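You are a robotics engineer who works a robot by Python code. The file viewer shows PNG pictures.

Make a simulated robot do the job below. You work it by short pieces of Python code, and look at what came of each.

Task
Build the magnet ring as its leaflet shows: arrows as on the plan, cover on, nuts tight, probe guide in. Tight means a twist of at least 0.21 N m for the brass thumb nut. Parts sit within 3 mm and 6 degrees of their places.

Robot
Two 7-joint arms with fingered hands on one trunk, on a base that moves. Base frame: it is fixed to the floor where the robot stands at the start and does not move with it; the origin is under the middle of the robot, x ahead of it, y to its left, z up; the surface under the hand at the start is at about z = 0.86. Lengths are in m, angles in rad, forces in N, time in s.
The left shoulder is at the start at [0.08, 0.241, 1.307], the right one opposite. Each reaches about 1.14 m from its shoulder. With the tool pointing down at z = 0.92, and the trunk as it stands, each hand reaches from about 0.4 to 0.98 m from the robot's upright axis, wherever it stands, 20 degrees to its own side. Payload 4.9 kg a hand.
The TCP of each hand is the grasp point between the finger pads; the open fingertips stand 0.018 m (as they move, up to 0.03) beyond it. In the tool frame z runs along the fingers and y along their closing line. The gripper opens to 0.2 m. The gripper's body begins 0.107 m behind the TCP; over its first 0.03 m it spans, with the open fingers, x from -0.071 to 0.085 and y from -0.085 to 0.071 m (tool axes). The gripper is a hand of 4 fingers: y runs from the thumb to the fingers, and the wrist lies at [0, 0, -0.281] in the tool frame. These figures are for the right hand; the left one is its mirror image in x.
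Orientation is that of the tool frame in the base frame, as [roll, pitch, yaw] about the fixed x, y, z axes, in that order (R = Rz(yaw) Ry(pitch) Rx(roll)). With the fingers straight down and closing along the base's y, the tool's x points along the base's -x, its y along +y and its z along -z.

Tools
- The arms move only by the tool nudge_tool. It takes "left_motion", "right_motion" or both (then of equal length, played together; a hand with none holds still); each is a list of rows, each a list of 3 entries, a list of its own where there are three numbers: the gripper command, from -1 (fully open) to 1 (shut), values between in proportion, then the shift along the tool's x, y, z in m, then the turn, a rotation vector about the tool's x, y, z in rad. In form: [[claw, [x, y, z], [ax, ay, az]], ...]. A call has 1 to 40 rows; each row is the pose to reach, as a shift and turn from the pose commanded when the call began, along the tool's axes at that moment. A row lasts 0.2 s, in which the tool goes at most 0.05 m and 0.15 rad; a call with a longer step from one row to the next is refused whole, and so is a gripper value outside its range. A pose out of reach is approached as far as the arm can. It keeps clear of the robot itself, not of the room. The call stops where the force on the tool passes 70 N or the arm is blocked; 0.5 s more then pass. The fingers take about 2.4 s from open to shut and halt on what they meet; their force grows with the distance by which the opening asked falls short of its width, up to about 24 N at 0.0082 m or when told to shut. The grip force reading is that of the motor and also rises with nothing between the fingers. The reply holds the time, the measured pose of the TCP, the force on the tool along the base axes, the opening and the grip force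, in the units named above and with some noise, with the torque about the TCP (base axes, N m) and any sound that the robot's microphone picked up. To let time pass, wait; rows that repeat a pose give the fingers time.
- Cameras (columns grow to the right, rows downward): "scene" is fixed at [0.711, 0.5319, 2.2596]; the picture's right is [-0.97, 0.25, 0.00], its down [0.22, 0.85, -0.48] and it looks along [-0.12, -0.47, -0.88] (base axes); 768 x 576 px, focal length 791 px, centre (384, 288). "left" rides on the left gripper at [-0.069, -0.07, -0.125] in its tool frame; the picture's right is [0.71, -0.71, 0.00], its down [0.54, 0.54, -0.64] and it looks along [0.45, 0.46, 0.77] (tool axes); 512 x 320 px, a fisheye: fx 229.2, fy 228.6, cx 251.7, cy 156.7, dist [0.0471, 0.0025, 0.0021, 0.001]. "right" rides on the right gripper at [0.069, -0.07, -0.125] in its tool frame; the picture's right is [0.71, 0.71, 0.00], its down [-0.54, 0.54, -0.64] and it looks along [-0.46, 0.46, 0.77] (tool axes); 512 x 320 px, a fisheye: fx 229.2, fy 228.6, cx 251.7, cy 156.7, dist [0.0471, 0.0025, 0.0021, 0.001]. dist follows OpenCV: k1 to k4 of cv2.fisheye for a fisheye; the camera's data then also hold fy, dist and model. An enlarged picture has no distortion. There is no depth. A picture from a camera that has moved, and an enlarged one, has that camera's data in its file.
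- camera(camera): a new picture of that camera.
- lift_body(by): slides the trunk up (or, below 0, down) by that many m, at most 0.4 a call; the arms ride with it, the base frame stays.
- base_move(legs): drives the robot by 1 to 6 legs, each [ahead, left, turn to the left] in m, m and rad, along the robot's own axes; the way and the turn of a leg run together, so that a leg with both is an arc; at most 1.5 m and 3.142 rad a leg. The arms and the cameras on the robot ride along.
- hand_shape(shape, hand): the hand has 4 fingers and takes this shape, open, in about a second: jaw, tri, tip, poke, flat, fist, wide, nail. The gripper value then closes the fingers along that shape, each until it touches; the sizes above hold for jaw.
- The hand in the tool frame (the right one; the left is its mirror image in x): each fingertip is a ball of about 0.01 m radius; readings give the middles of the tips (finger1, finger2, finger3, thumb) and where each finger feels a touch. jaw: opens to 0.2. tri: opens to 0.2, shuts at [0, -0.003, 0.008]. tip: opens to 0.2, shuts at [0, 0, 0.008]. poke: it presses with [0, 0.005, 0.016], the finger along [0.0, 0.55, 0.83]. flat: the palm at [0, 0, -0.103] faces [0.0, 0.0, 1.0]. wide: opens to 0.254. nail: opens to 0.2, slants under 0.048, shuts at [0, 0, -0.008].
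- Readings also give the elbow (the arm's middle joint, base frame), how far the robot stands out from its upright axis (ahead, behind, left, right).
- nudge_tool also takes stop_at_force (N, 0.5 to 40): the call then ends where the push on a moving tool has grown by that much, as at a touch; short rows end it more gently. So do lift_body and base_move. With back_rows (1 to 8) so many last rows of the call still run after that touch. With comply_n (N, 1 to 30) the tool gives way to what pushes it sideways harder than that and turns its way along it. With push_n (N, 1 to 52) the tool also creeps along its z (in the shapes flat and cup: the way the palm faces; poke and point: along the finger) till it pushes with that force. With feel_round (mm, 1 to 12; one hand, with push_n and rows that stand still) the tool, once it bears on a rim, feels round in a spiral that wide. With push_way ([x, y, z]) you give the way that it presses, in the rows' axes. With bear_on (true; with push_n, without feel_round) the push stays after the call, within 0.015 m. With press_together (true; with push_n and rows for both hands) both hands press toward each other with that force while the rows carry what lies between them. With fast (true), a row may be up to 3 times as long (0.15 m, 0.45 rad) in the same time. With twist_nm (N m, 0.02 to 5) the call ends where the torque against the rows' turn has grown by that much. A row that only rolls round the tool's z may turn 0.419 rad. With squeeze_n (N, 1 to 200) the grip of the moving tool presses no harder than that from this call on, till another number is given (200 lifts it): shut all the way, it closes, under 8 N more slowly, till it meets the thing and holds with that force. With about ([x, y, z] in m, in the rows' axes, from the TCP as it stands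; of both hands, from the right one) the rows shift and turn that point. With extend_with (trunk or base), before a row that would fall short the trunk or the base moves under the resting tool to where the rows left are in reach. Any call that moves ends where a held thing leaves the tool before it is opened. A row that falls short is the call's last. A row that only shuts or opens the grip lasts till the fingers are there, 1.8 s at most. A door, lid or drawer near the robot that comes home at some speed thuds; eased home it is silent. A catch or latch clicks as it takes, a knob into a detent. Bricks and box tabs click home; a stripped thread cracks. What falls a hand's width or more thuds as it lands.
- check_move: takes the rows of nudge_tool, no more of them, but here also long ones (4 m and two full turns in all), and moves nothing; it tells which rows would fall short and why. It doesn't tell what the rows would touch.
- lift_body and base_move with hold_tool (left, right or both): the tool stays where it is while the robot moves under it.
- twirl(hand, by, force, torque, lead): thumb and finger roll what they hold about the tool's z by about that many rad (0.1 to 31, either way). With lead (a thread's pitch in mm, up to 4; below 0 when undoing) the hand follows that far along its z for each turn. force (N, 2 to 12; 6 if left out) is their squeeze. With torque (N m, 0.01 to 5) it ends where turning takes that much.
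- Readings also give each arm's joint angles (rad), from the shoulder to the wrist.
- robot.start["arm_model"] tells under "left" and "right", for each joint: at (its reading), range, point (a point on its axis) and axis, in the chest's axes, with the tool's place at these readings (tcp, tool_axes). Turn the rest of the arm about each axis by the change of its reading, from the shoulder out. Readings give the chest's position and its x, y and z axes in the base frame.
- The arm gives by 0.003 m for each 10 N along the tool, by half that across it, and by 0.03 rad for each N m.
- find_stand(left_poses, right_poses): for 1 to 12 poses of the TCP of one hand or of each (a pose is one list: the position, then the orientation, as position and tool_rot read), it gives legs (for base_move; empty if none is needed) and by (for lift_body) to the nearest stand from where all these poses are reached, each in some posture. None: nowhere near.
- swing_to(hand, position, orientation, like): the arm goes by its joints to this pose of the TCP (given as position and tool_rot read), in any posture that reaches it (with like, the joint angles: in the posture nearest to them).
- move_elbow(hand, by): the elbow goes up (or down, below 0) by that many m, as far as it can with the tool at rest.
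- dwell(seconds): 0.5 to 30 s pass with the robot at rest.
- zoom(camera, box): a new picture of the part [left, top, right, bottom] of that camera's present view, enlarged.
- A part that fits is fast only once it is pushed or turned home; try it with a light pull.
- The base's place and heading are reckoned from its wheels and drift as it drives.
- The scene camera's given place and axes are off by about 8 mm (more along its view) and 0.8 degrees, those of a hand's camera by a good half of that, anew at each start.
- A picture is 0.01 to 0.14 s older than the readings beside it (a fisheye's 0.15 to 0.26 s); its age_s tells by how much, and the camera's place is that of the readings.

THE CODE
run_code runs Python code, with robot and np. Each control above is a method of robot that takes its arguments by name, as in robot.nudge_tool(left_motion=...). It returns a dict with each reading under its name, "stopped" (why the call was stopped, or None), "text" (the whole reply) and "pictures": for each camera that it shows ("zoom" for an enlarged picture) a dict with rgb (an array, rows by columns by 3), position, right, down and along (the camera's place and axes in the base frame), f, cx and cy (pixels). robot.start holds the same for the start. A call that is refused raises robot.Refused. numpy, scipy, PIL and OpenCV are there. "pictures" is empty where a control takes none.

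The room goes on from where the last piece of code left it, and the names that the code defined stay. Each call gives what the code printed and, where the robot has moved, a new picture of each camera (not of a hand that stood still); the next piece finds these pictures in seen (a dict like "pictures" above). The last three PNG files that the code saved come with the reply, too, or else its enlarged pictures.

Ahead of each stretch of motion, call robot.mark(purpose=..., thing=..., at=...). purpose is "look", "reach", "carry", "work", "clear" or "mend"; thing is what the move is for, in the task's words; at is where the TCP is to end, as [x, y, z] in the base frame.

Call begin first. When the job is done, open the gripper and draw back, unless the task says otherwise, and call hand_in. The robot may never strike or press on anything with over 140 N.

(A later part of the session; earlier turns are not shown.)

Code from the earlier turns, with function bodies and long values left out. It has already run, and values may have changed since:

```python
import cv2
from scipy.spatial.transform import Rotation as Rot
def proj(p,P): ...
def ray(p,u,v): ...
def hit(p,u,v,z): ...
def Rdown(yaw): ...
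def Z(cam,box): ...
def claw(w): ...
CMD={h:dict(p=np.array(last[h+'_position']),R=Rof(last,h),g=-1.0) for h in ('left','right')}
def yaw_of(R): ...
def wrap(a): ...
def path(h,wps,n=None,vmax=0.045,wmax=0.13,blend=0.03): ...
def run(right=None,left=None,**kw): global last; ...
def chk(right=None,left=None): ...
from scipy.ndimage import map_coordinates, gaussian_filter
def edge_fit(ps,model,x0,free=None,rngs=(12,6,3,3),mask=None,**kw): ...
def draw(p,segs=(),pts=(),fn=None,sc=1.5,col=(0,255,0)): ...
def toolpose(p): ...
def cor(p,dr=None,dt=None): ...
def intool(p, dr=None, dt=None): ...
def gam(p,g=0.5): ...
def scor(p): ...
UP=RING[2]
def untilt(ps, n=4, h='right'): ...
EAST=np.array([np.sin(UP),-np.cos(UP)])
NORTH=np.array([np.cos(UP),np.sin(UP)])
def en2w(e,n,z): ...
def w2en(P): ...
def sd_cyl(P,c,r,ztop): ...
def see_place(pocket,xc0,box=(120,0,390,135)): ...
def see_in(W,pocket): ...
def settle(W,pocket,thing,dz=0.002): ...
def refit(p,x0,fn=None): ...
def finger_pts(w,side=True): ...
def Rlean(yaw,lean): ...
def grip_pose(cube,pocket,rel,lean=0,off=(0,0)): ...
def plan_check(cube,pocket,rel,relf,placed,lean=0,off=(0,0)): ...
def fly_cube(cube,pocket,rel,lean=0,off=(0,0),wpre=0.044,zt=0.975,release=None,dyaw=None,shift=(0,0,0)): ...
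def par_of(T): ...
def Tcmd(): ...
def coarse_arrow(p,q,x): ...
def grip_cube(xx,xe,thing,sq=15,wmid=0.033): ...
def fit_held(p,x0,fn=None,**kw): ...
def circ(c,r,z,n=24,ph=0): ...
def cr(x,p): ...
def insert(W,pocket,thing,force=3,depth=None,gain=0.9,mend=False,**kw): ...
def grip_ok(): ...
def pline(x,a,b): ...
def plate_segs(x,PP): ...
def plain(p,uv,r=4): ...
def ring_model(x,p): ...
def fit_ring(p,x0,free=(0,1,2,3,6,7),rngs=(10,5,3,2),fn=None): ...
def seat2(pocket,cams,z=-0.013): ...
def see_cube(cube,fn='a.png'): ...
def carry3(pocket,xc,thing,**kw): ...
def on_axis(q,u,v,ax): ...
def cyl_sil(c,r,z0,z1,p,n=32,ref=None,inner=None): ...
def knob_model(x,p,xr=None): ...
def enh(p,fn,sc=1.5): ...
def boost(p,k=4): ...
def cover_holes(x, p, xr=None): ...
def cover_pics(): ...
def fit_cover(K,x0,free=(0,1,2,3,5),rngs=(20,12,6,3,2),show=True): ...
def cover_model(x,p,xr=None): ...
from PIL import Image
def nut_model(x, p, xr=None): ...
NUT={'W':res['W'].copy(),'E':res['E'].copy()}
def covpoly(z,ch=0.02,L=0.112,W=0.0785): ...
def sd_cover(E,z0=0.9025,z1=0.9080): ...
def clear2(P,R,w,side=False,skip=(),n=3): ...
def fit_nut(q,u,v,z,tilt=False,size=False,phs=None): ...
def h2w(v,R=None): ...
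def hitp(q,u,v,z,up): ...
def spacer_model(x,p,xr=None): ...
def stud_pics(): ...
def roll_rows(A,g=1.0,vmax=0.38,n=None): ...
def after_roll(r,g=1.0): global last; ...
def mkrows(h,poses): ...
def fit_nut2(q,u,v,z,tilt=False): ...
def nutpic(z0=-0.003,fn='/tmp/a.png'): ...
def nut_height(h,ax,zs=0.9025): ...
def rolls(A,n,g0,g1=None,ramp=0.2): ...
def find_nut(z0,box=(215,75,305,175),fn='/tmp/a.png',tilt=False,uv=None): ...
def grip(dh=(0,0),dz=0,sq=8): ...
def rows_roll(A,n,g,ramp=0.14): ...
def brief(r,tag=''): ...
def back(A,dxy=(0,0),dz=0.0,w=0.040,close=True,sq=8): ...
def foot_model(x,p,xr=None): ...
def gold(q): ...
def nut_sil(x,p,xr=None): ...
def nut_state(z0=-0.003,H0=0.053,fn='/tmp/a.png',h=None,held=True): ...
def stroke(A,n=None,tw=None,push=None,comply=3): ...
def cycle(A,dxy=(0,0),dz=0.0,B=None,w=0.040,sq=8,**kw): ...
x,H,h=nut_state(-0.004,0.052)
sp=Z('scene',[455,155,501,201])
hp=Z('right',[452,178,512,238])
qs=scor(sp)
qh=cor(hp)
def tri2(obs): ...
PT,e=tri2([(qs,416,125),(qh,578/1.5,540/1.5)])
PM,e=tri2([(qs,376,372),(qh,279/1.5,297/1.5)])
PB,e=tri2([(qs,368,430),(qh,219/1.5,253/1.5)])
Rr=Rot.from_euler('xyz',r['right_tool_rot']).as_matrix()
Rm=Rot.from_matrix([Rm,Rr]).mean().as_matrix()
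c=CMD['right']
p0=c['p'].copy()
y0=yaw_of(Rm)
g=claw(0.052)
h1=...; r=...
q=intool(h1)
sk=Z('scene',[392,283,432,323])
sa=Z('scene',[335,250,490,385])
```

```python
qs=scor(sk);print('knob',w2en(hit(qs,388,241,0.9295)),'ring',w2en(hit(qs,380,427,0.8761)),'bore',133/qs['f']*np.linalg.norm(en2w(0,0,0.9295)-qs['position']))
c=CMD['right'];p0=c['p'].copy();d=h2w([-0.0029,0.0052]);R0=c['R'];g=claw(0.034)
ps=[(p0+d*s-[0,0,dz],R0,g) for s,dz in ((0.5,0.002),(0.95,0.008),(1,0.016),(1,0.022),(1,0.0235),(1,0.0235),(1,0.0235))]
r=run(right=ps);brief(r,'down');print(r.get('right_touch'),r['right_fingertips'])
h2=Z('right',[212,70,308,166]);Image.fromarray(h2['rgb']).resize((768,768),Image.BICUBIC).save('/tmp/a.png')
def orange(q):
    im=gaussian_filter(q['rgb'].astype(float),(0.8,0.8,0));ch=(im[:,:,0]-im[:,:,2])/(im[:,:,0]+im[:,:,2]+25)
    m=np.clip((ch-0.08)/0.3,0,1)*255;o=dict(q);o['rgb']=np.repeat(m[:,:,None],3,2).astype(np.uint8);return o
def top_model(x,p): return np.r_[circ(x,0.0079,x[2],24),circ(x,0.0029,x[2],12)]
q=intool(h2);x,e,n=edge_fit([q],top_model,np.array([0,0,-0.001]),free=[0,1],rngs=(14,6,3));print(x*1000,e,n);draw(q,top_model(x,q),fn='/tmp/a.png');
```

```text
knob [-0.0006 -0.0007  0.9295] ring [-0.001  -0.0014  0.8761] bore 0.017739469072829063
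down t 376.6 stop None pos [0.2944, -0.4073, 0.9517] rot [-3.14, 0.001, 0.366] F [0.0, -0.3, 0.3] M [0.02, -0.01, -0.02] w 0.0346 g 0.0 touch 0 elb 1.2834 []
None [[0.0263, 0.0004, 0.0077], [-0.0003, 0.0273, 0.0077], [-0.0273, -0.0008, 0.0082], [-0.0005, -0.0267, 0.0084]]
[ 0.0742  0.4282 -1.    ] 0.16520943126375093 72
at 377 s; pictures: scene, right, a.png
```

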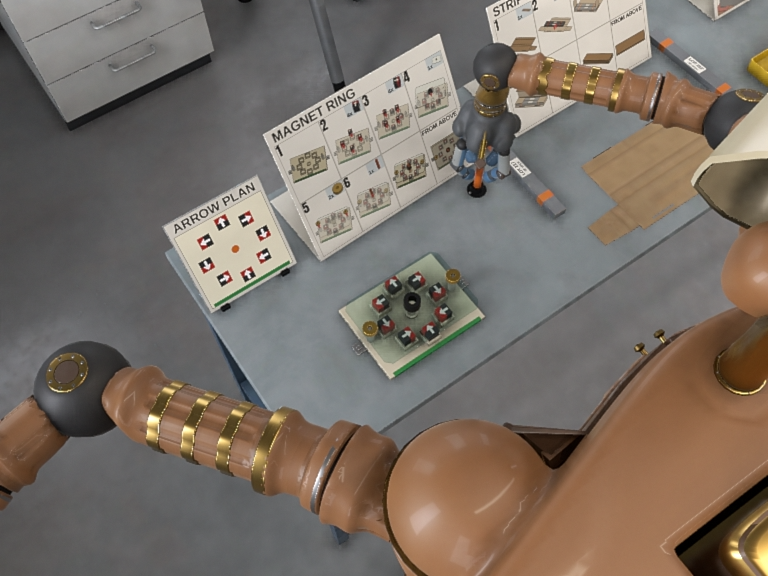

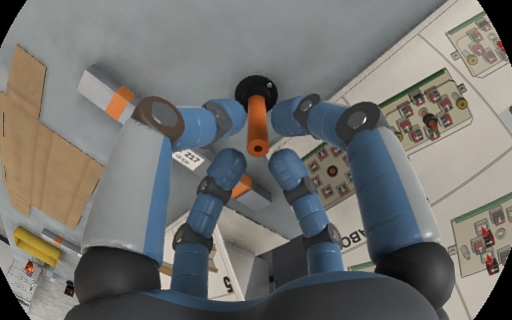

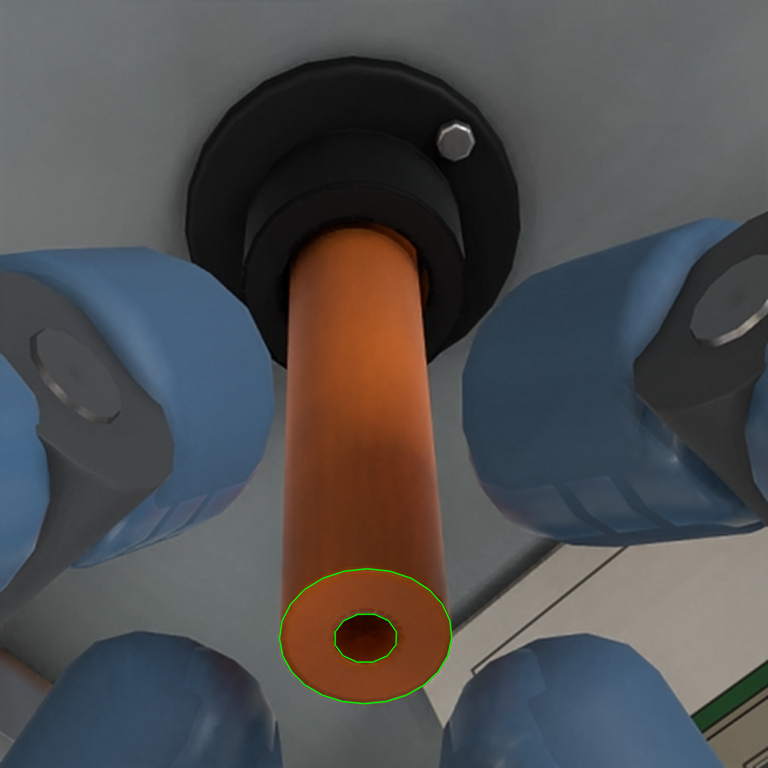

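```python
c=CMD['right'];p0=c['p'].copy();R0=c['R']
r=run(right=[(p0,R0,g) for g in (claw(0.020),claw(0.020),1.0,1.0)],squeeze_n=12);brief(r,'grip');print(r.get('right_touch'),r['right_fingertips'])
h3=Z('right',[212,70,308,166]);Image.fromarray(h3['rgb']).resize((768,768),Image.BICUBIC).save('/tmp/a.png')
```

```text
grip t 378.7 stop None pos [0.2945, -0.4072, 0.9517] rot [-3.14, 0.001, 0.366] F [-0.4, -0.4, -0.2] M [0.0, 0.02, -0.02] w 0.0196 g 12.1 touch 4 elb 1.2834 []
[[0.0079, -0.0005, 0.0062], [0.0013, 0.0078, 0.0056], [-0.0081, -0.0001, 0.0061], [0.0002, -0.0078, 0.0065]] [[0.0153, -0.0005, 0.0064], [0.0003, 0.0147, 0.0059], [-0.0152, 0.0003, 0.0061], [-0.0005, -0.0146, 0.0064]]
at 379 s; pictures: scene, right, a.png
```

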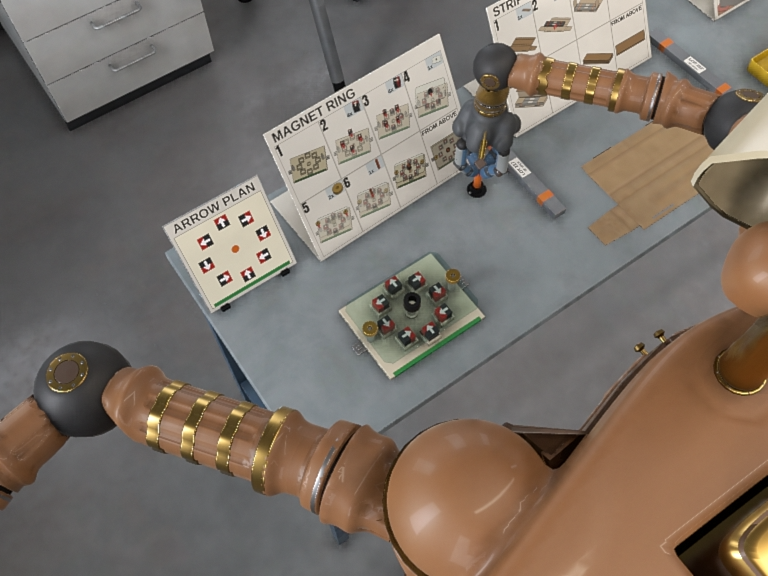

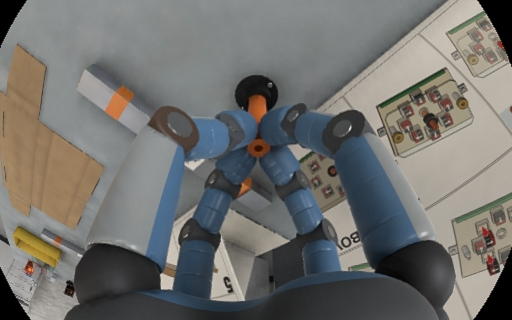

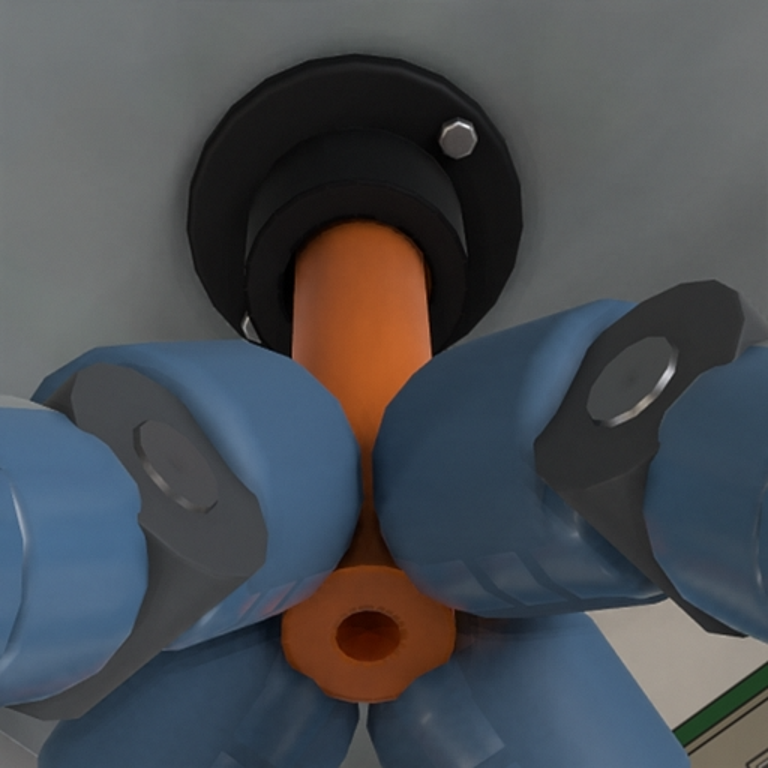

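```python
c=CMD['right'];p0=c['p'].copy();R0=c['R'];y0=yaw_of(R0);print(p0)
KN=en2w(0,0.0004,0.9295);T=np.r_[KN[:2]+[0.0011,-0.0009],1.033]
lift=[(p0+[0,0,dz],R0,1.0) for dz in (0.003,0.010,0.020,0.032)]
sv=dict(c);CMD['right']=dict(p=lift[-1][0],R=R0,g=1.0)
ps=path('right',[(np.r_[p0[:2],1.03],y0,1.0),(np.r_[p0[:2]+(T[:2]-p0[:2])*0.3,1.047],y0,1.0),(np.r_[T[:2],1.047],y0,1.0),(T,y0,1.0)],vmax=0.036,blend=0.025)
CMD['right']=sv;ps=lift+ps[1:]
print([tuple(np.round(w2en(p),3)) for p,R,g in ps[::2]])
t=chk(right=ps);print(t)
if 'every row is in reach' in t:
    robot.mark(purpose='carry',thing='probe guide',at=[float(KN[0]),float(KN[1]),0.96])
    r=run(right=ps+[ps[-1]]*3);brief(r,'hover');print(r.get('right_touch'))
    h4=Z('right',[226,62,290,126]);h4t=Z('right',[238,128,278,168]);s4=Z('scene',[385,265,440,320])
    Image.fromarray(np.hstack([(255*(h4['rgb']/255.)**0.7).astype(np.uint8),h4t['rgb']])).save('/tmp/a.png');Image.fromarray(s4['rgb']).save('/tmp/b.png');print(toolpose(h4))
```

```text
[ 0.2978 -0.4088  0.9525]
[(np.float64(0.291), np.float64(0.169), np.float64(0.956)), (np.float64(0.291), np.float64(0.169), np.float64(0.972)), (np.float64(0.291), np.float64(0.169), np.float64(1.004)), (np.float64(0.266), np.float64(0.154), np.float64(1.035)), (np.float64(0.205), np.float64(0.12), np.float64(1.046)), (np.float64(0.144), np.float64(0.085), np.float64(1.047)), (np.float64(0.083), np.float64(0.05), np.float64(1.047)), (np.float64(0.024), np.float64(0.016), np.float64(1.047)), (np.float64(0.001), np.float64(0.003), np.float64(1.036))]
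every row is in reach
right fingertips at the last pose, as now bent (base frame): [[0.521, -0.139, 1.026], [0.512, -0.159, 1.027], [0.493, -0.151, 1.026], [0.502, -0.131, 1.026]]
hover t 382.9 stop None pos [0.5061, -0.1442, 1.0308] rot [-3.14, -0.005, 0.373] F [-0.3, 0.7, 0.2] M [0.02, -0.01, -0.02] w 0.0192 g 12.4 touch 4 elb 1.2684 []
[[0.0086, -0.0015, 0.0059], [0.0007, 0.0082, 0.0058], [-0.0077, 0.0014, 0.0059], [0.0008, -0.0077, 0.0056]]
(array([ 0.5066, -0.1436,  1.0309]), array([[ 0.9313,  0.3642,  0.0046],
       [ 0.3642, -0.9313,  0.0044],
       [ 0.0059, -0.0024, -1.    ]]))
at 383 s; pictures: scene, right, a.png, b.png
```

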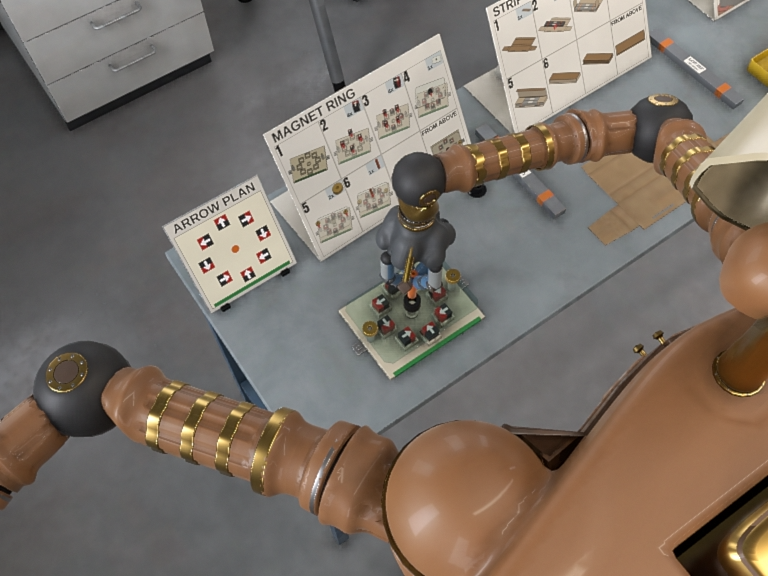

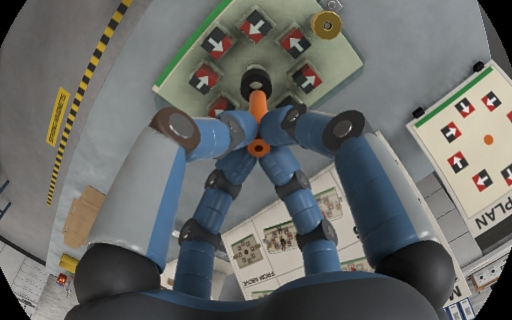

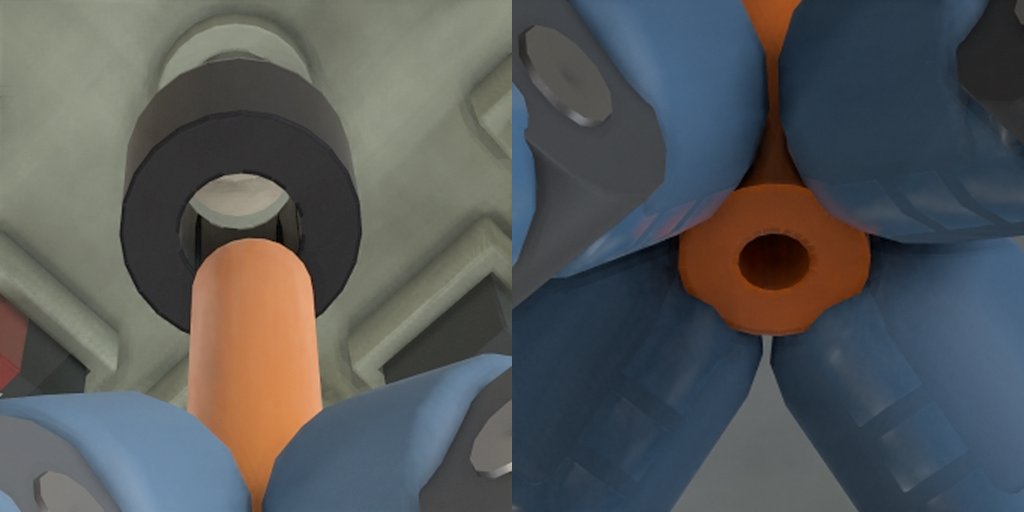

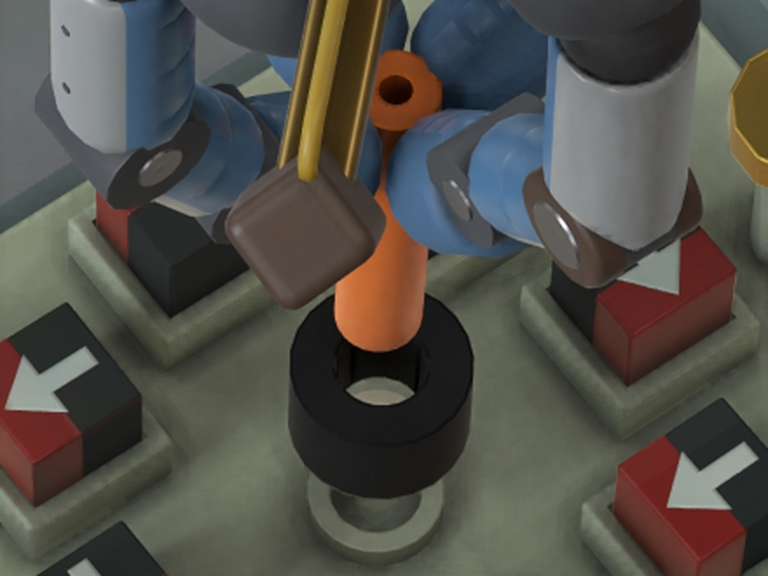

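```python
q=intool(h4);qt=intool(h4t)
xt,e,n=edge_fit([qt],top_model,np.array([0,0.0003,-0.001]),free=[0,1],rngs=(8,4,3));print('top',xt*1000,e,n)
def bot_model(x,p,xr=None):
    xr=x if xr is None else xr
    v=p['position'][:2]-xr[:2];a0=np.arctan2(v[1],v[0]);t=np.linspace(a0-1.45,a0+1.45,15)
    P=np.c_[x[0]+0.0079*np.cos(t),x[1]+0.0079*np.sin(t),np.full(15,x[2])];return np.array(list(zip(P[:-1],P[1:])))
O=orange(q)
for L in (0.084,0.086,0.088,0.090,0.092):
    x,e,n=edge_fit([O],bot_model,hit(q,252,296,-0.001-L),free=[0,1],rngs=(8,4,3),step=3,thr=8);print(L,x*1000,e,n)
def knobtop(x,p): return np.r_[circ(x,0.017,x[2],32),circ(x,0.0088,x[2],20)]
G=dict(q);G['rgb']=(255*(q['rgb']/255.)**0.6).astype(np.uint8)
for z in (-0.1005,-0.1015,-0.1025):
    xk,e,n=edge_fit([G],knobtop,hit(q,240,232,z),free=[0,1],rngs=(5,3,2),step=3,thr=2);print('knob',xk*1000,e,n)
draw(G,np.r_[knobtop(xk,q),bot_model(x,q)],fn='/tmp/a.png')
a=Z('left',[266,262,300,296]);Image.fromarray(a['rgb'][::-1,::-1]).resize((1024,1024),Image.BICUBIC).save('/tmp/b.png')
```

```text
top [-0.4173  0.3579 -1.    ] 1.2263646416205523 79
0.084 [ -0.2878   2.0724 -85.    ] 0.4375505309099563 50
0.086 [  0.2975   2.7253 -87.    ] 0.5427699610625548 50
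0.088 [  0.8863   3.3853 -89.    ] 0.6215002861341407 48
0.09 [  1.5002   4.0262 -91.    ] 0.6425130131879235 46
0.092 [  2.1361   4.6447 -93.    ] 0.68067737194661 44
knob [  -0.3748    0.187  -100.5   ] 0.7891555251134978 275
knob [  -0.0855    0.461  -101.5   ] 0.6387422717175452 279
knob [   0.1467    0.7163 -102.5   ] 0.7054966427478733 272
at 383 s; pictures: a.png, b.png
```

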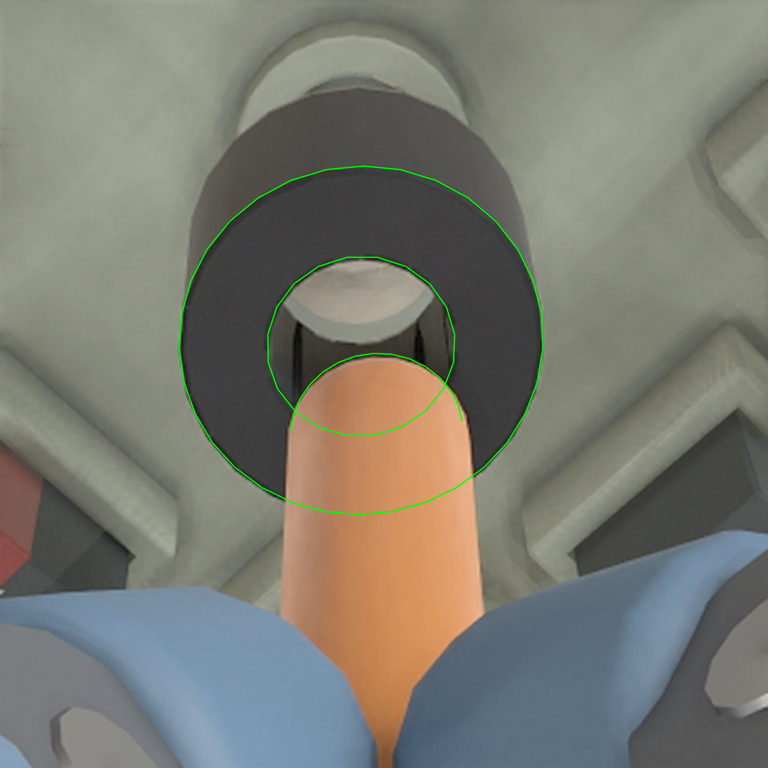

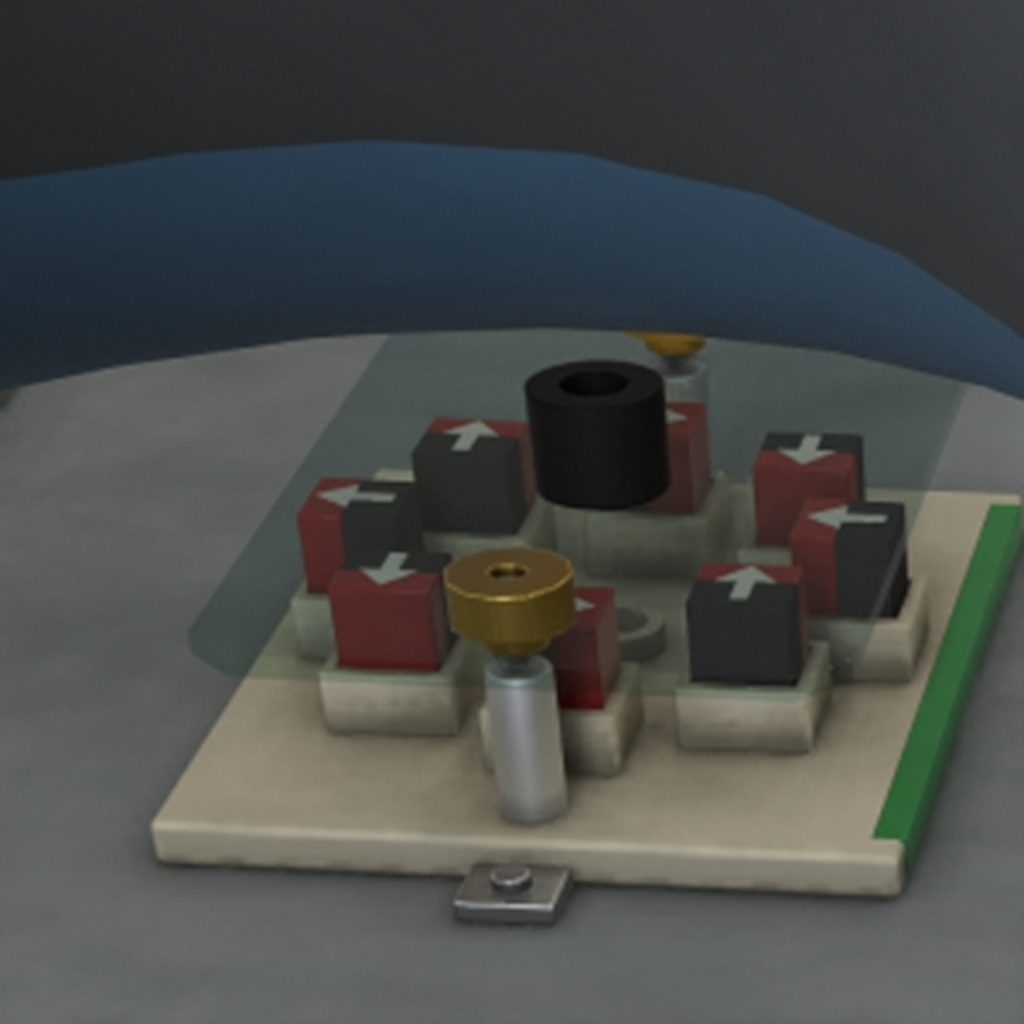

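```python
c=CMD['right'];p0=c['p'].copy();R0=c['R'];d=h2w(-0.0010*np.array([-0.74,0.67]))
ps=[(p0+d*s-[0,0,dz],R0,1.0) for s,dz in ((0.7,0.003),(1,0.008),(1,0.012),(1,0.0135),(1,0.0135),(1,0.0135))]
r=run(right=ps,stop_at_force=2.5);brief(r,'lower')
def tube_pics():
    K=dict(h=Z('right',[226,66,290,130]),l=Z('left',[266,262,300,296]),s=Z('scene',[392,280,432,320]))
    L=K['l']['rgb'][::-1,::-1][120:290,215:385]
    Image.fromarray(np.hstack([cv2.resize((255*(K['h']['rgb']/255.)**0.7).astype(np.uint8),(680,680),interpolation=cv2.INTER_CUBIC),cv2.resize((255*(L/255.)**0.7).astype(np.uint8),(680,680),interpolation=cv2.INTER_CUBIC)])).save('/tmp/a.png');return K
KT=tube_pics();print(toolpose(KT['h']))
```

```text
lower t 384.6 stop None pos [0.5067, -0.1458, 1.0182] rot [3.138, 0.001, 0.373] F [-0.4, -0.1, 0.1] M [0.03, -0.02, 0.01] w 0.0188 g 12.3 touch 4 elb 1.2644 []
(array([ 0.5078, -0.1448,  1.0189]), array([[ 0.9304,  0.3664,  0.0024],
       [ 0.3664, -0.9304, -0.004 ],
       [ 0.0008,  0.0046, -1.    ]]))
at 385 s; pictures: scene, right, a.png
```

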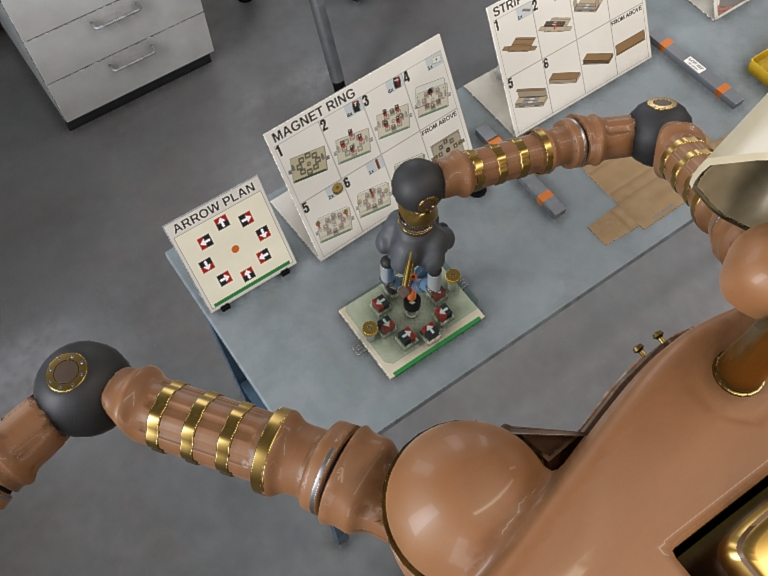

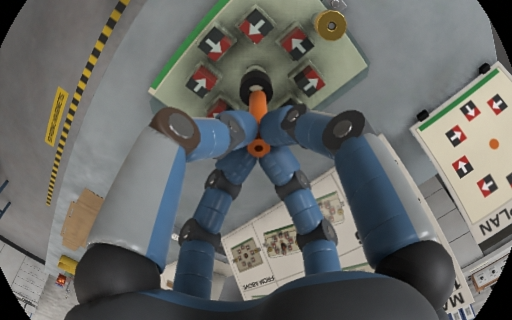

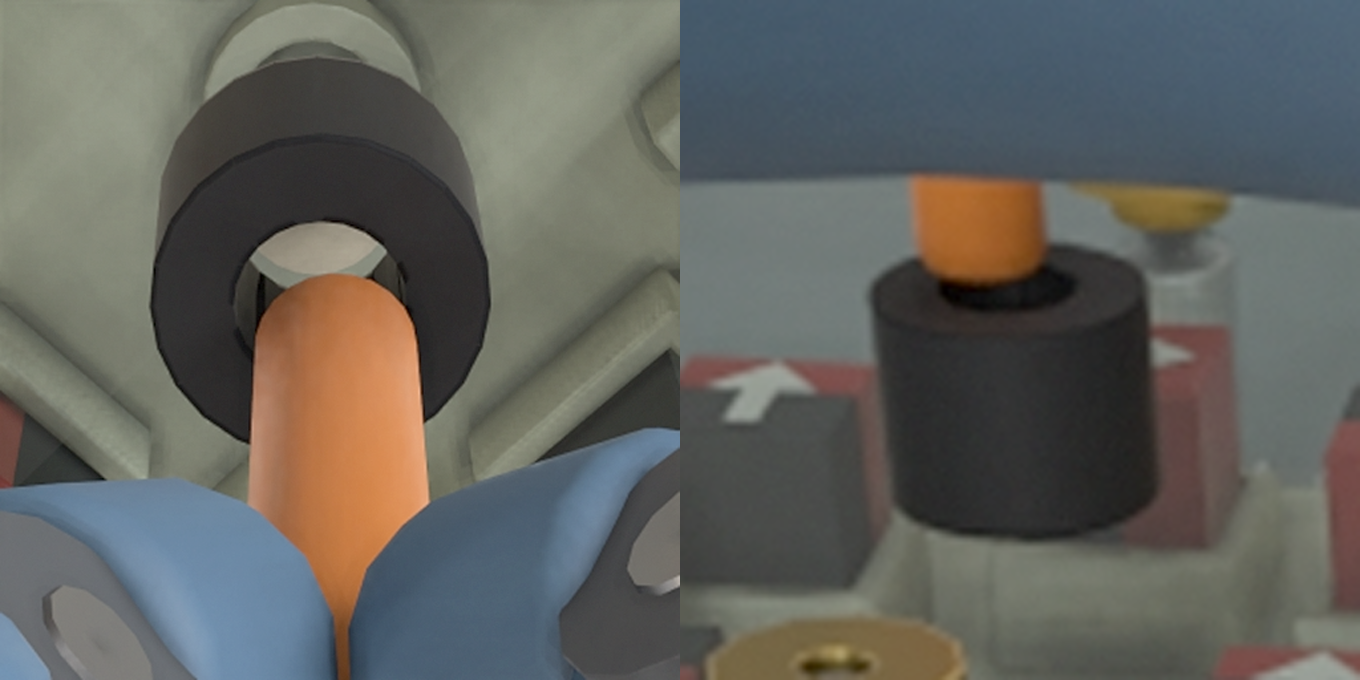

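```python
def tube_off(K,lt=None,lk=None,gap0=0.003):
    q=intool(K['h']);G=dict(q);G['rgb']=(255*(q['rgb']/255.)**0.6).astype(np.uint8);O=orange(q)
    zk=0.9295-toolpose(K['h'])[0][2];best=None
    for dx in (-0.002,0,0.002):
      for dy in (-0.002,0,0.002):
        xk,e,n=edge_fit([G],knobtop,np.array([dx,dy,zk]),free=[0,1],rngs=(8,4,2),step=4,thr=2)
        if best is None or e/n<best[1]/best[2]: best=(xk,e,n)
    xk=best[0];Rh=toolpose(K['h'])[1]@Rdown(0).T
    m=O['rgb'][:,:,0]>128;v0=np.argmax(m.sum(1)>10);u0=np.mean(np.nonzero(m[v0+25])[0])
    out={}
    for gap in (0,0.002,0.004,0.006):
        x,e,n=edge_fit([O],bot_model,hit(q,u0,v0+57,zk+gap),free=[0,1],rngs=(8,4,3),step=3,thr=8)
        dw=Rh@(x-xk);out[gap]=dw;s=''
        if lt is not None:
            uv=proj(K['l'],[KN+dw,KN]);s=np.round(-(uv[0]-uv[1])*4,1)
        print('gap',gap,'offset hand',np.round((x-xk)*1000,2),'tube bottom',np.round(x*1000,1),'left view px',s)
    print('knob',xk*1000,best[1:]);return out,xk
out,xk=tube_off(KT,lt=1)
print('seen in left view',(983-1008,265-290))
```

```text
gap 0 offset hand [1.86 4.67 0.  ] tube bottom [  0.9   4.  -89.4] left view px [-34.7  -7.1]
gap 0.002 offset hand [1.3  3.98 2.  ] tube bottom [  0.3   3.3 -87.4] left view px [-31.8 -24. ]
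gap 0.004 offset hand [0.75 3.28 4.  ] tube bottom [ -0.2   2.6 -85.4] left view px [-28.8 -40.9]
gap 0.006 offset hand [0.19 2.59 6.  ] tube bottom [ -0.8   1.9 -83.4] left view px [-25.9 -58. ]
knob [ -0.9619  -0.6909 -89.3721] (0.6014217079224013, 198)
seen in left view (-25, -25)
at 385 s; pictures: none, as the robot has not moved
```

```python
c=CMD['right'];p0=c['p'].copy();R0=c['R']
ex=h2w([1,0]);Rt=Rot.from_rotvec(ex*-0.025).as_matrix();print('foot moves',(R0@Rdown(0).T).T@(Rt@[0,0,-0.086]-np.array([0,0,-0.086]))*1000)
p1=p0+h2w([-0.0004,-0.0006])-[0,0,0.0008];R1=Rt@R0
Rh_=Rot.from_rotvec(ex*-0.0125).as_matrix()@R0
r=run(right=[((p0+p1)/2,Rh_,1.0)]+[(p1,R1,1.0)]*3,stop_at_force=2.5);brief(r,'upright')
KT=tube_pics();print(toolpose(KT['h']));out,xk=tube_off(KT,lt=1)
```

```text
foot moves [-0.     -2.1498  0.0269]
upright t 385.6 stop None pos [0.5057, -0.1444, 1.0179] rot [-3.123, -0.001, 0.374] F [0.9, -1.1, -0.5] M [0.0, -0.01, -0.01] w 0.0188 g 11.7 touch 4 elb 1.2612 []
(array([ 0.5059, -0.1445,  1.0178]), array([[ 0.9314,  0.3639, -0.0032],
       [ 0.3639, -0.9313,  0.0163],
       [ 0.003 , -0.0163, -0.9999]]))
gap 0 offset hand [ 1.65  1.23 -0.  ] tube bottom [  0.9   3.2 -88.3] left view px [-7.1 -5. ]
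gap 0.002 offset hand [1.08 0.56 2.  ] tube bottom [  0.3   2.5 -86.3] left view px [ -4.7 -22. ]
gap 0.004 offset hand [ 0.5  -0.11  4.  ] tube bottom [ -0.3   1.8 -84.3] left view px [ -2.3 -39.1]
gap 0.006 offset hand [-0.07 -0.78  6.  ] tube bottom [ -0.8   1.2 -82.3] left view px [  0.2 -56.2]
knob [ -0.7589   1.9397 -88.2683] (0.462142383776431, 164)
at 386 s; pictures: scene, a.png
```

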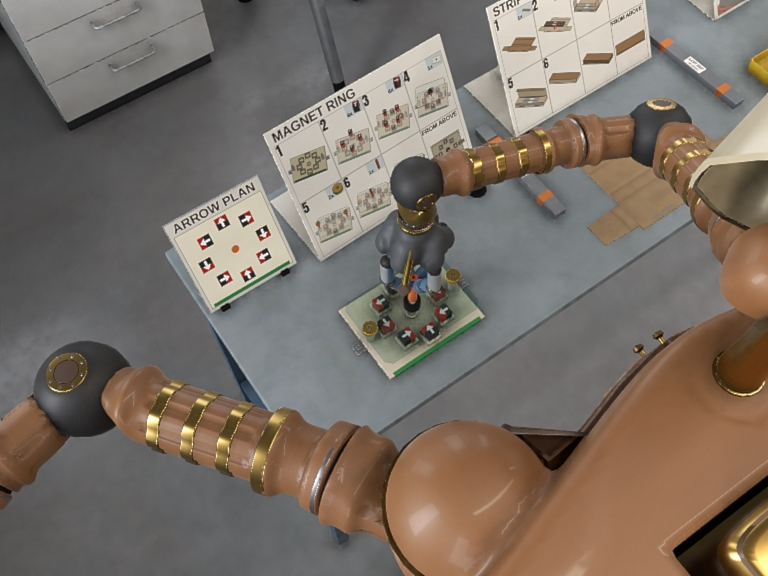

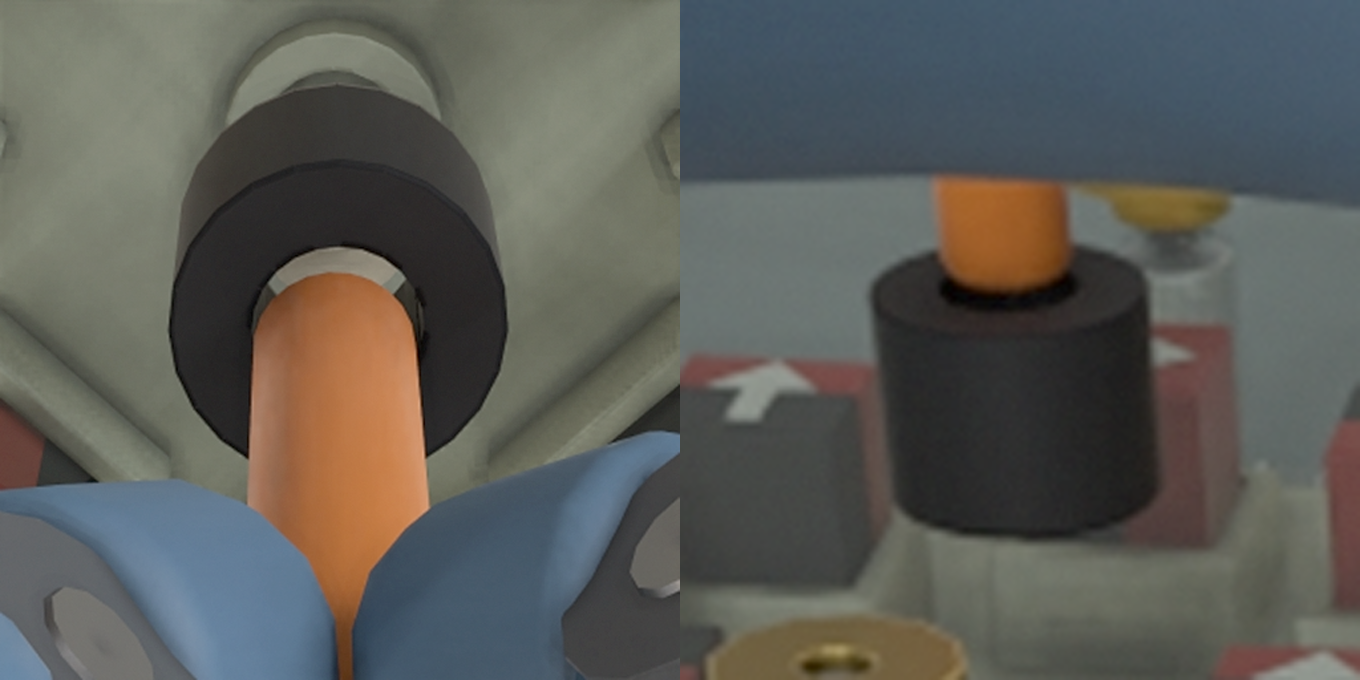

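```python
c=CMD['right'];p0=c['p'].copy();R0=c['R'];d=h2w([-0.0002,0.0001])
dzs=[0.0015,0.0035,0.006,0.010,0.015,0.020,0.025,0.030,0.035,0.040,0.045,0.049,0.0525,0.055,0.0575,0.060,0.062,0.064]
robot.mark(purpose='carry',thing='probe guide',at=[float(KN[0]),float(KN[1]),0.956])
r=run(right=[(p0+d-[0,0,dz],R0,1.0) for dz in dzs],stop_at_force=3.5);brief(r,'insert');print(r['text'][-250:])
def ring_pics():
    K=dict(h=Z('right',[226,76,290,140]),l=Z('left',[266,262,300,296]),s=Z('scene',[392,283,432,323]))
    L=K['l']['rgb'][::-1,::-1][150:370,200:420];gm=lambda a:(255*(a/255.)**0.7).astype(np.uint8)
    Image.fromarray(np.hstack([gm(K['h']['rgb']),cv2.resize(gm(L),(512,512),interpolation=cv2.INTER_CUBIC),cv2.resize(gm(K['s']['rgb'][:,96:672]),(512,512))])).save('/tmp/a.png');return K
KR=ring_pics();print(toolpose(KR['h']))
```

```text
insert t 389.9 stop stopped in row 18 (right hand): the force on the tool changed by as much as was asked; the commanded pose now lies on the row's line, as far along as the tool got pos [0.5067, -0.1441, 0.9557] rot [-3.123, -0.001, 0.374] F [-0.3, 1.2, -0.4] M [-0.01, 0.01, 0.0] w 0.0188 g 11.9 touch 4 elb 1.2388 []
est axes: [[0.351, -0.9364, -0.0042], [0.9364, 0.351, -0.0019], [0.0033, -0.0032, 1.0]]
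stopped in row 18 (right hand): the force on the tool changed by as much as was asked; the commanded pose now lies on the row's line, as far along as the tool got
(array([ 0.5057, -0.1451,  0.9571]), array([[ 0.9314,  0.364 , -0.004 ],
       [ 0.364 , -0.9313,  0.0154],
       [ 0.0019, -0.0158, -0.9999]]))
at 390 s; pictures: scene, right, a.png
```

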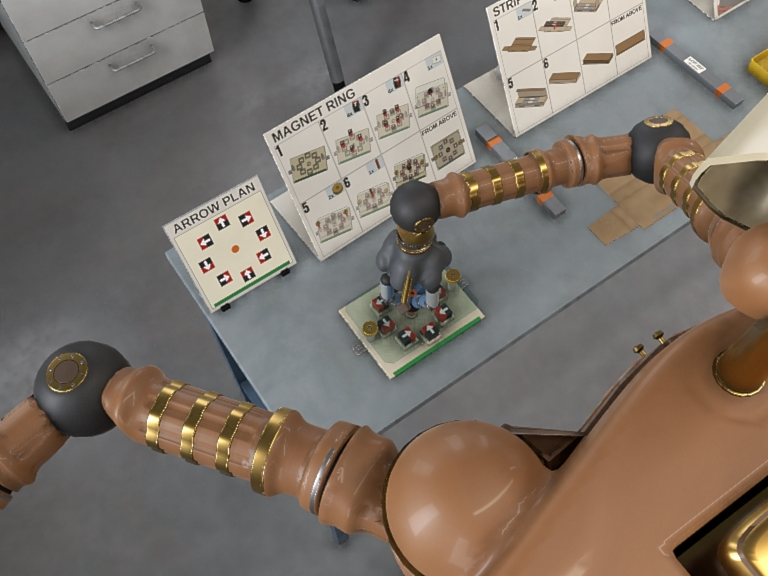

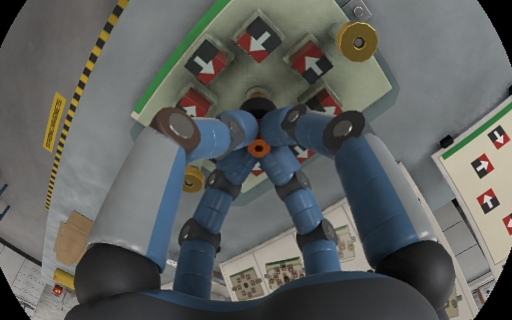

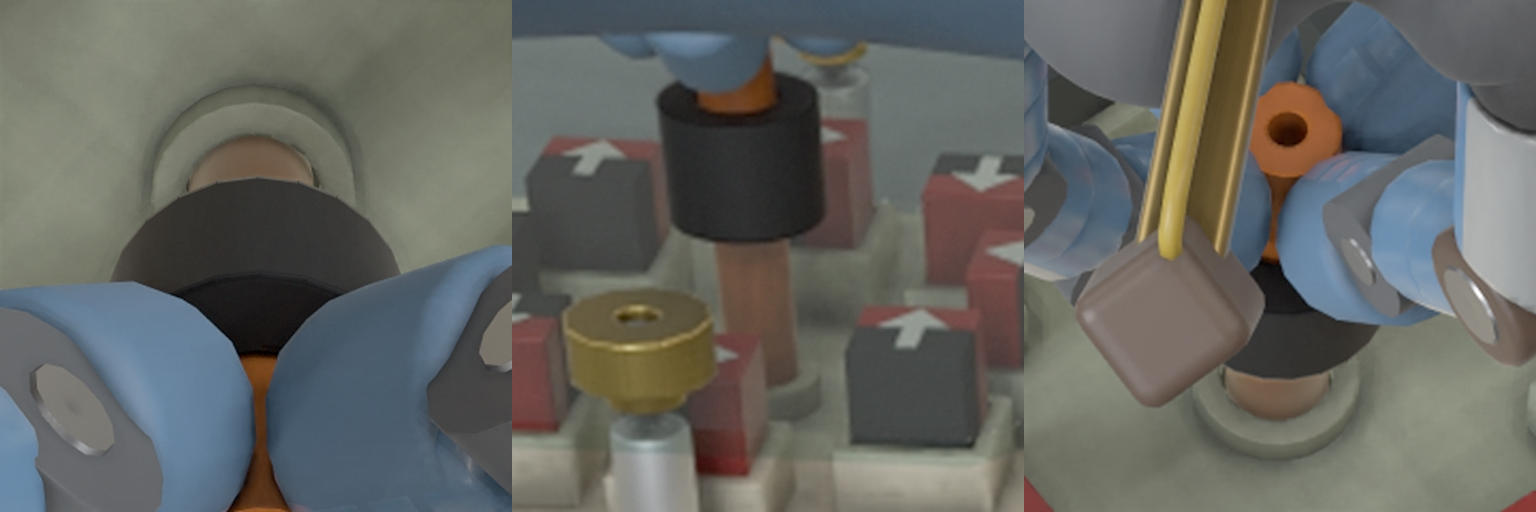

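```python
c=CMD['right'];p0=c['p'].copy();R0=c['R']
robot.mark(purpose='work',thing='probe guide',at=[float(KN[0]),float(KN[1]),0.955])
r=run(right=[(p0,R0,1.0)]*5,push_n=9);brief(r,'press');print(r['text'][r['text'].find('right_position'):])
KR2=ring_pics();print(toolpose(KR2['h'])[0])
ht=Z('right',[238,128,278,168]);qt=intool(ht);xt2,e,n=edge_fit([qt],top_model,np.array([0,0.0003,-0.001]),free=[0,1],rngs=(8,4,3));print('top',xt2*1000,e,n,'before',xt*1000)
```

```text
press t 391.4 stop None pos [0.5072, -0.145, 0.9547] rot [-3.124, -0.003, 0.372] F [-0.8, 0.9, 8.6] M [-0.01, -0.02, 0.01] w 0.0191 g 11.7 touch 4 elb 1.2338 []
right_position: [0.5072, -0.145, 0.9547]
right_tool_rot: [-3.124, -0.003, 0.372]
right_force: [-0.8, 0.9, 8.6]
right_mean force: [-0.2, 0.16, 8.0]
right_moment: [-0.01, -0.02, 0.01]
right_width: 0.0191
right_grip_force: 11.7
right_shape: jaw
right_fingertips: [[0.0155, -0.0005, 0.0068], [0.0, 0.0139, 0.0056], [-0.0152, 0.0003, 0.0061], [-0.0005, -0.0146, 0.0064]]
right_touch: [[0.0075, -0.0016, 0.0056], [0.0005, 0.0087, 0.0062], [-0.0081, 0.0012, 0.0057], [0.0008, -0.0079, 0.0061]]
right_joint angles: [0.614, 1.056, -1.712, 1.927, 1.054, -1.627, 1.321]
right_elbow: [0.0901, -0.1564, 1.2338]
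right joints allow a turn about the tool's z of: [1.92, -4.538]
trunk travel left (down, up): [-0.479, 0.361]
robot x, y, heading: [0.3445, 0.3836, -1.211]
stands out: [0.624, 0.3, 1.009, 0.503]
chest position: [0.3497, 0.3792, 1.4613]
chest axes: [[0.351, -0.9364, -0.0036], [0.9364, 0.351, -0.002], [0.0031, -0.0027, 1.0]]
[ 0.5088 -0.1445  0.956 ]
top [-0.1914  0.8358 -1.    ] 1.3118480784345394 84 before [-0.4173  0.3579 -1.    ]
at 391 s; pictures: scene, a.png
```

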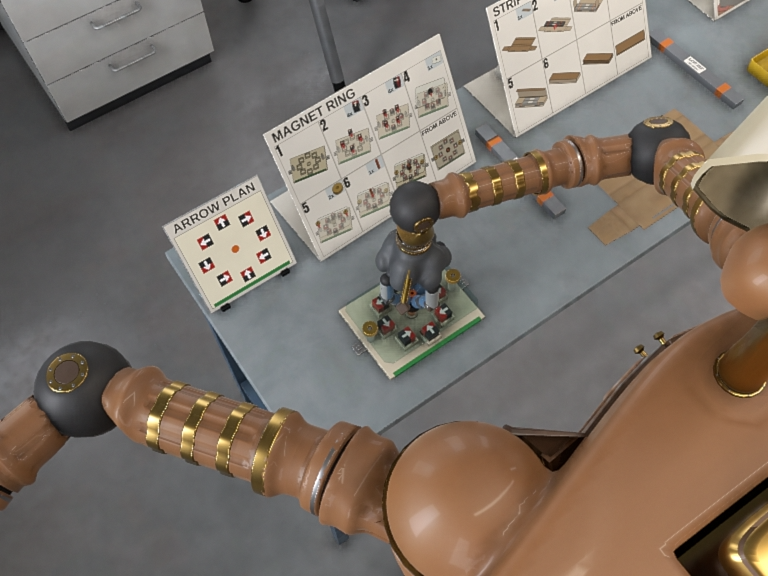

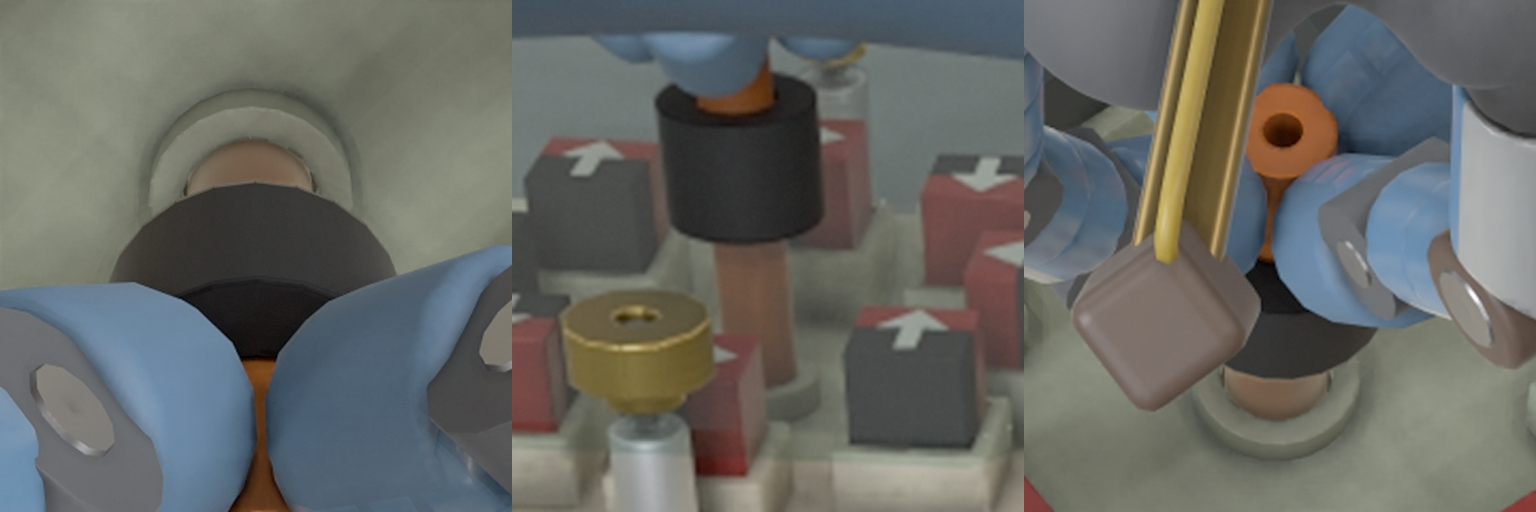

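```python
c=CMD['right'];p0=c['p'].copy();R0=c['R'];g=claw(0.046)
Pend=p0+np.r_[(-0.11*np.array(NORTH)+0.10*np.array(EAST))[:2],0.125]
robot.mark(purpose='clear',thing='probe guide',at=[float(v) for v in Pend])
r=run(right=[(p0+[0,0,0.001],R0,g),(p0+[0,0,0.002],R0,g),(p0+[0,0,0.002],R0,g)]);brief(r,'open');print(r['right_fingertips'],r.get('right_touch'))
if not r.get('right_touch'):
    y0=yaw_of(R0)
    ps=untilt(path('right',[(p0+[0,0,0.065],y0,claw(0.06)),(Pend,y0,claw(0.12))],vmax=0.035,blend=0.025),8)
    t=chk(right=ps);print(t)
    if 'every row is in reach' in t:
        r=run(right=ps+[ps[-1]]);brief(r,'clear')
        sa=Z('scene',[335,250,490,385]);Image.fromarray(sa['rgb']).save('/tmp/a.png')
        pa=Z('scene',[160,172,305,315]);Image.fromarray(pa['rgb']).save('/tmp/b.png')
        la=Z('left',[266,262,300,296]);Image.fromarray(la['rgb'][::-1,::-1]).resize((1024,1024),Image.BICUBIC).save('/tmp/c.png')
```

```text
open t 394.1 stop None pos [0.5072, -0.1441, 0.953] rot [-3.123, -0.001, 0.374] F [0.7, 0.3, -0.2] M [-0.01, 0.01, -0.03] w 0.0452 g 0.0 touch 0 elb 1.2332 []
[[0.0318, 0.0007, 0.0084], [-0.0001, 0.0318, 0.0077], [-0.0316, -0.0001, 0.0082], [-0.0007, -0.0318, 0.0082]] None
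every row is in reach
right fingertips at the last pose, as now bent (base frame): [[0.403, -0.066, 1.069], [0.385, -0.108, 1.069], [0.344, -0.089, 1.069], [0.362, -0.048, 1.069]]
clear t 396.5 stop None pos [0.3728, -0.0779, 1.0779] rot [-3.142, -0.004, 0.373] F [0.3, 0.1, 0.3] M [0.02, -0.01, 0.02] w 0.1185 g 0.1 touch 0 elb 1.3115 []
at 396 s; pictures: scene, right, a.png, b.png, c.png
```

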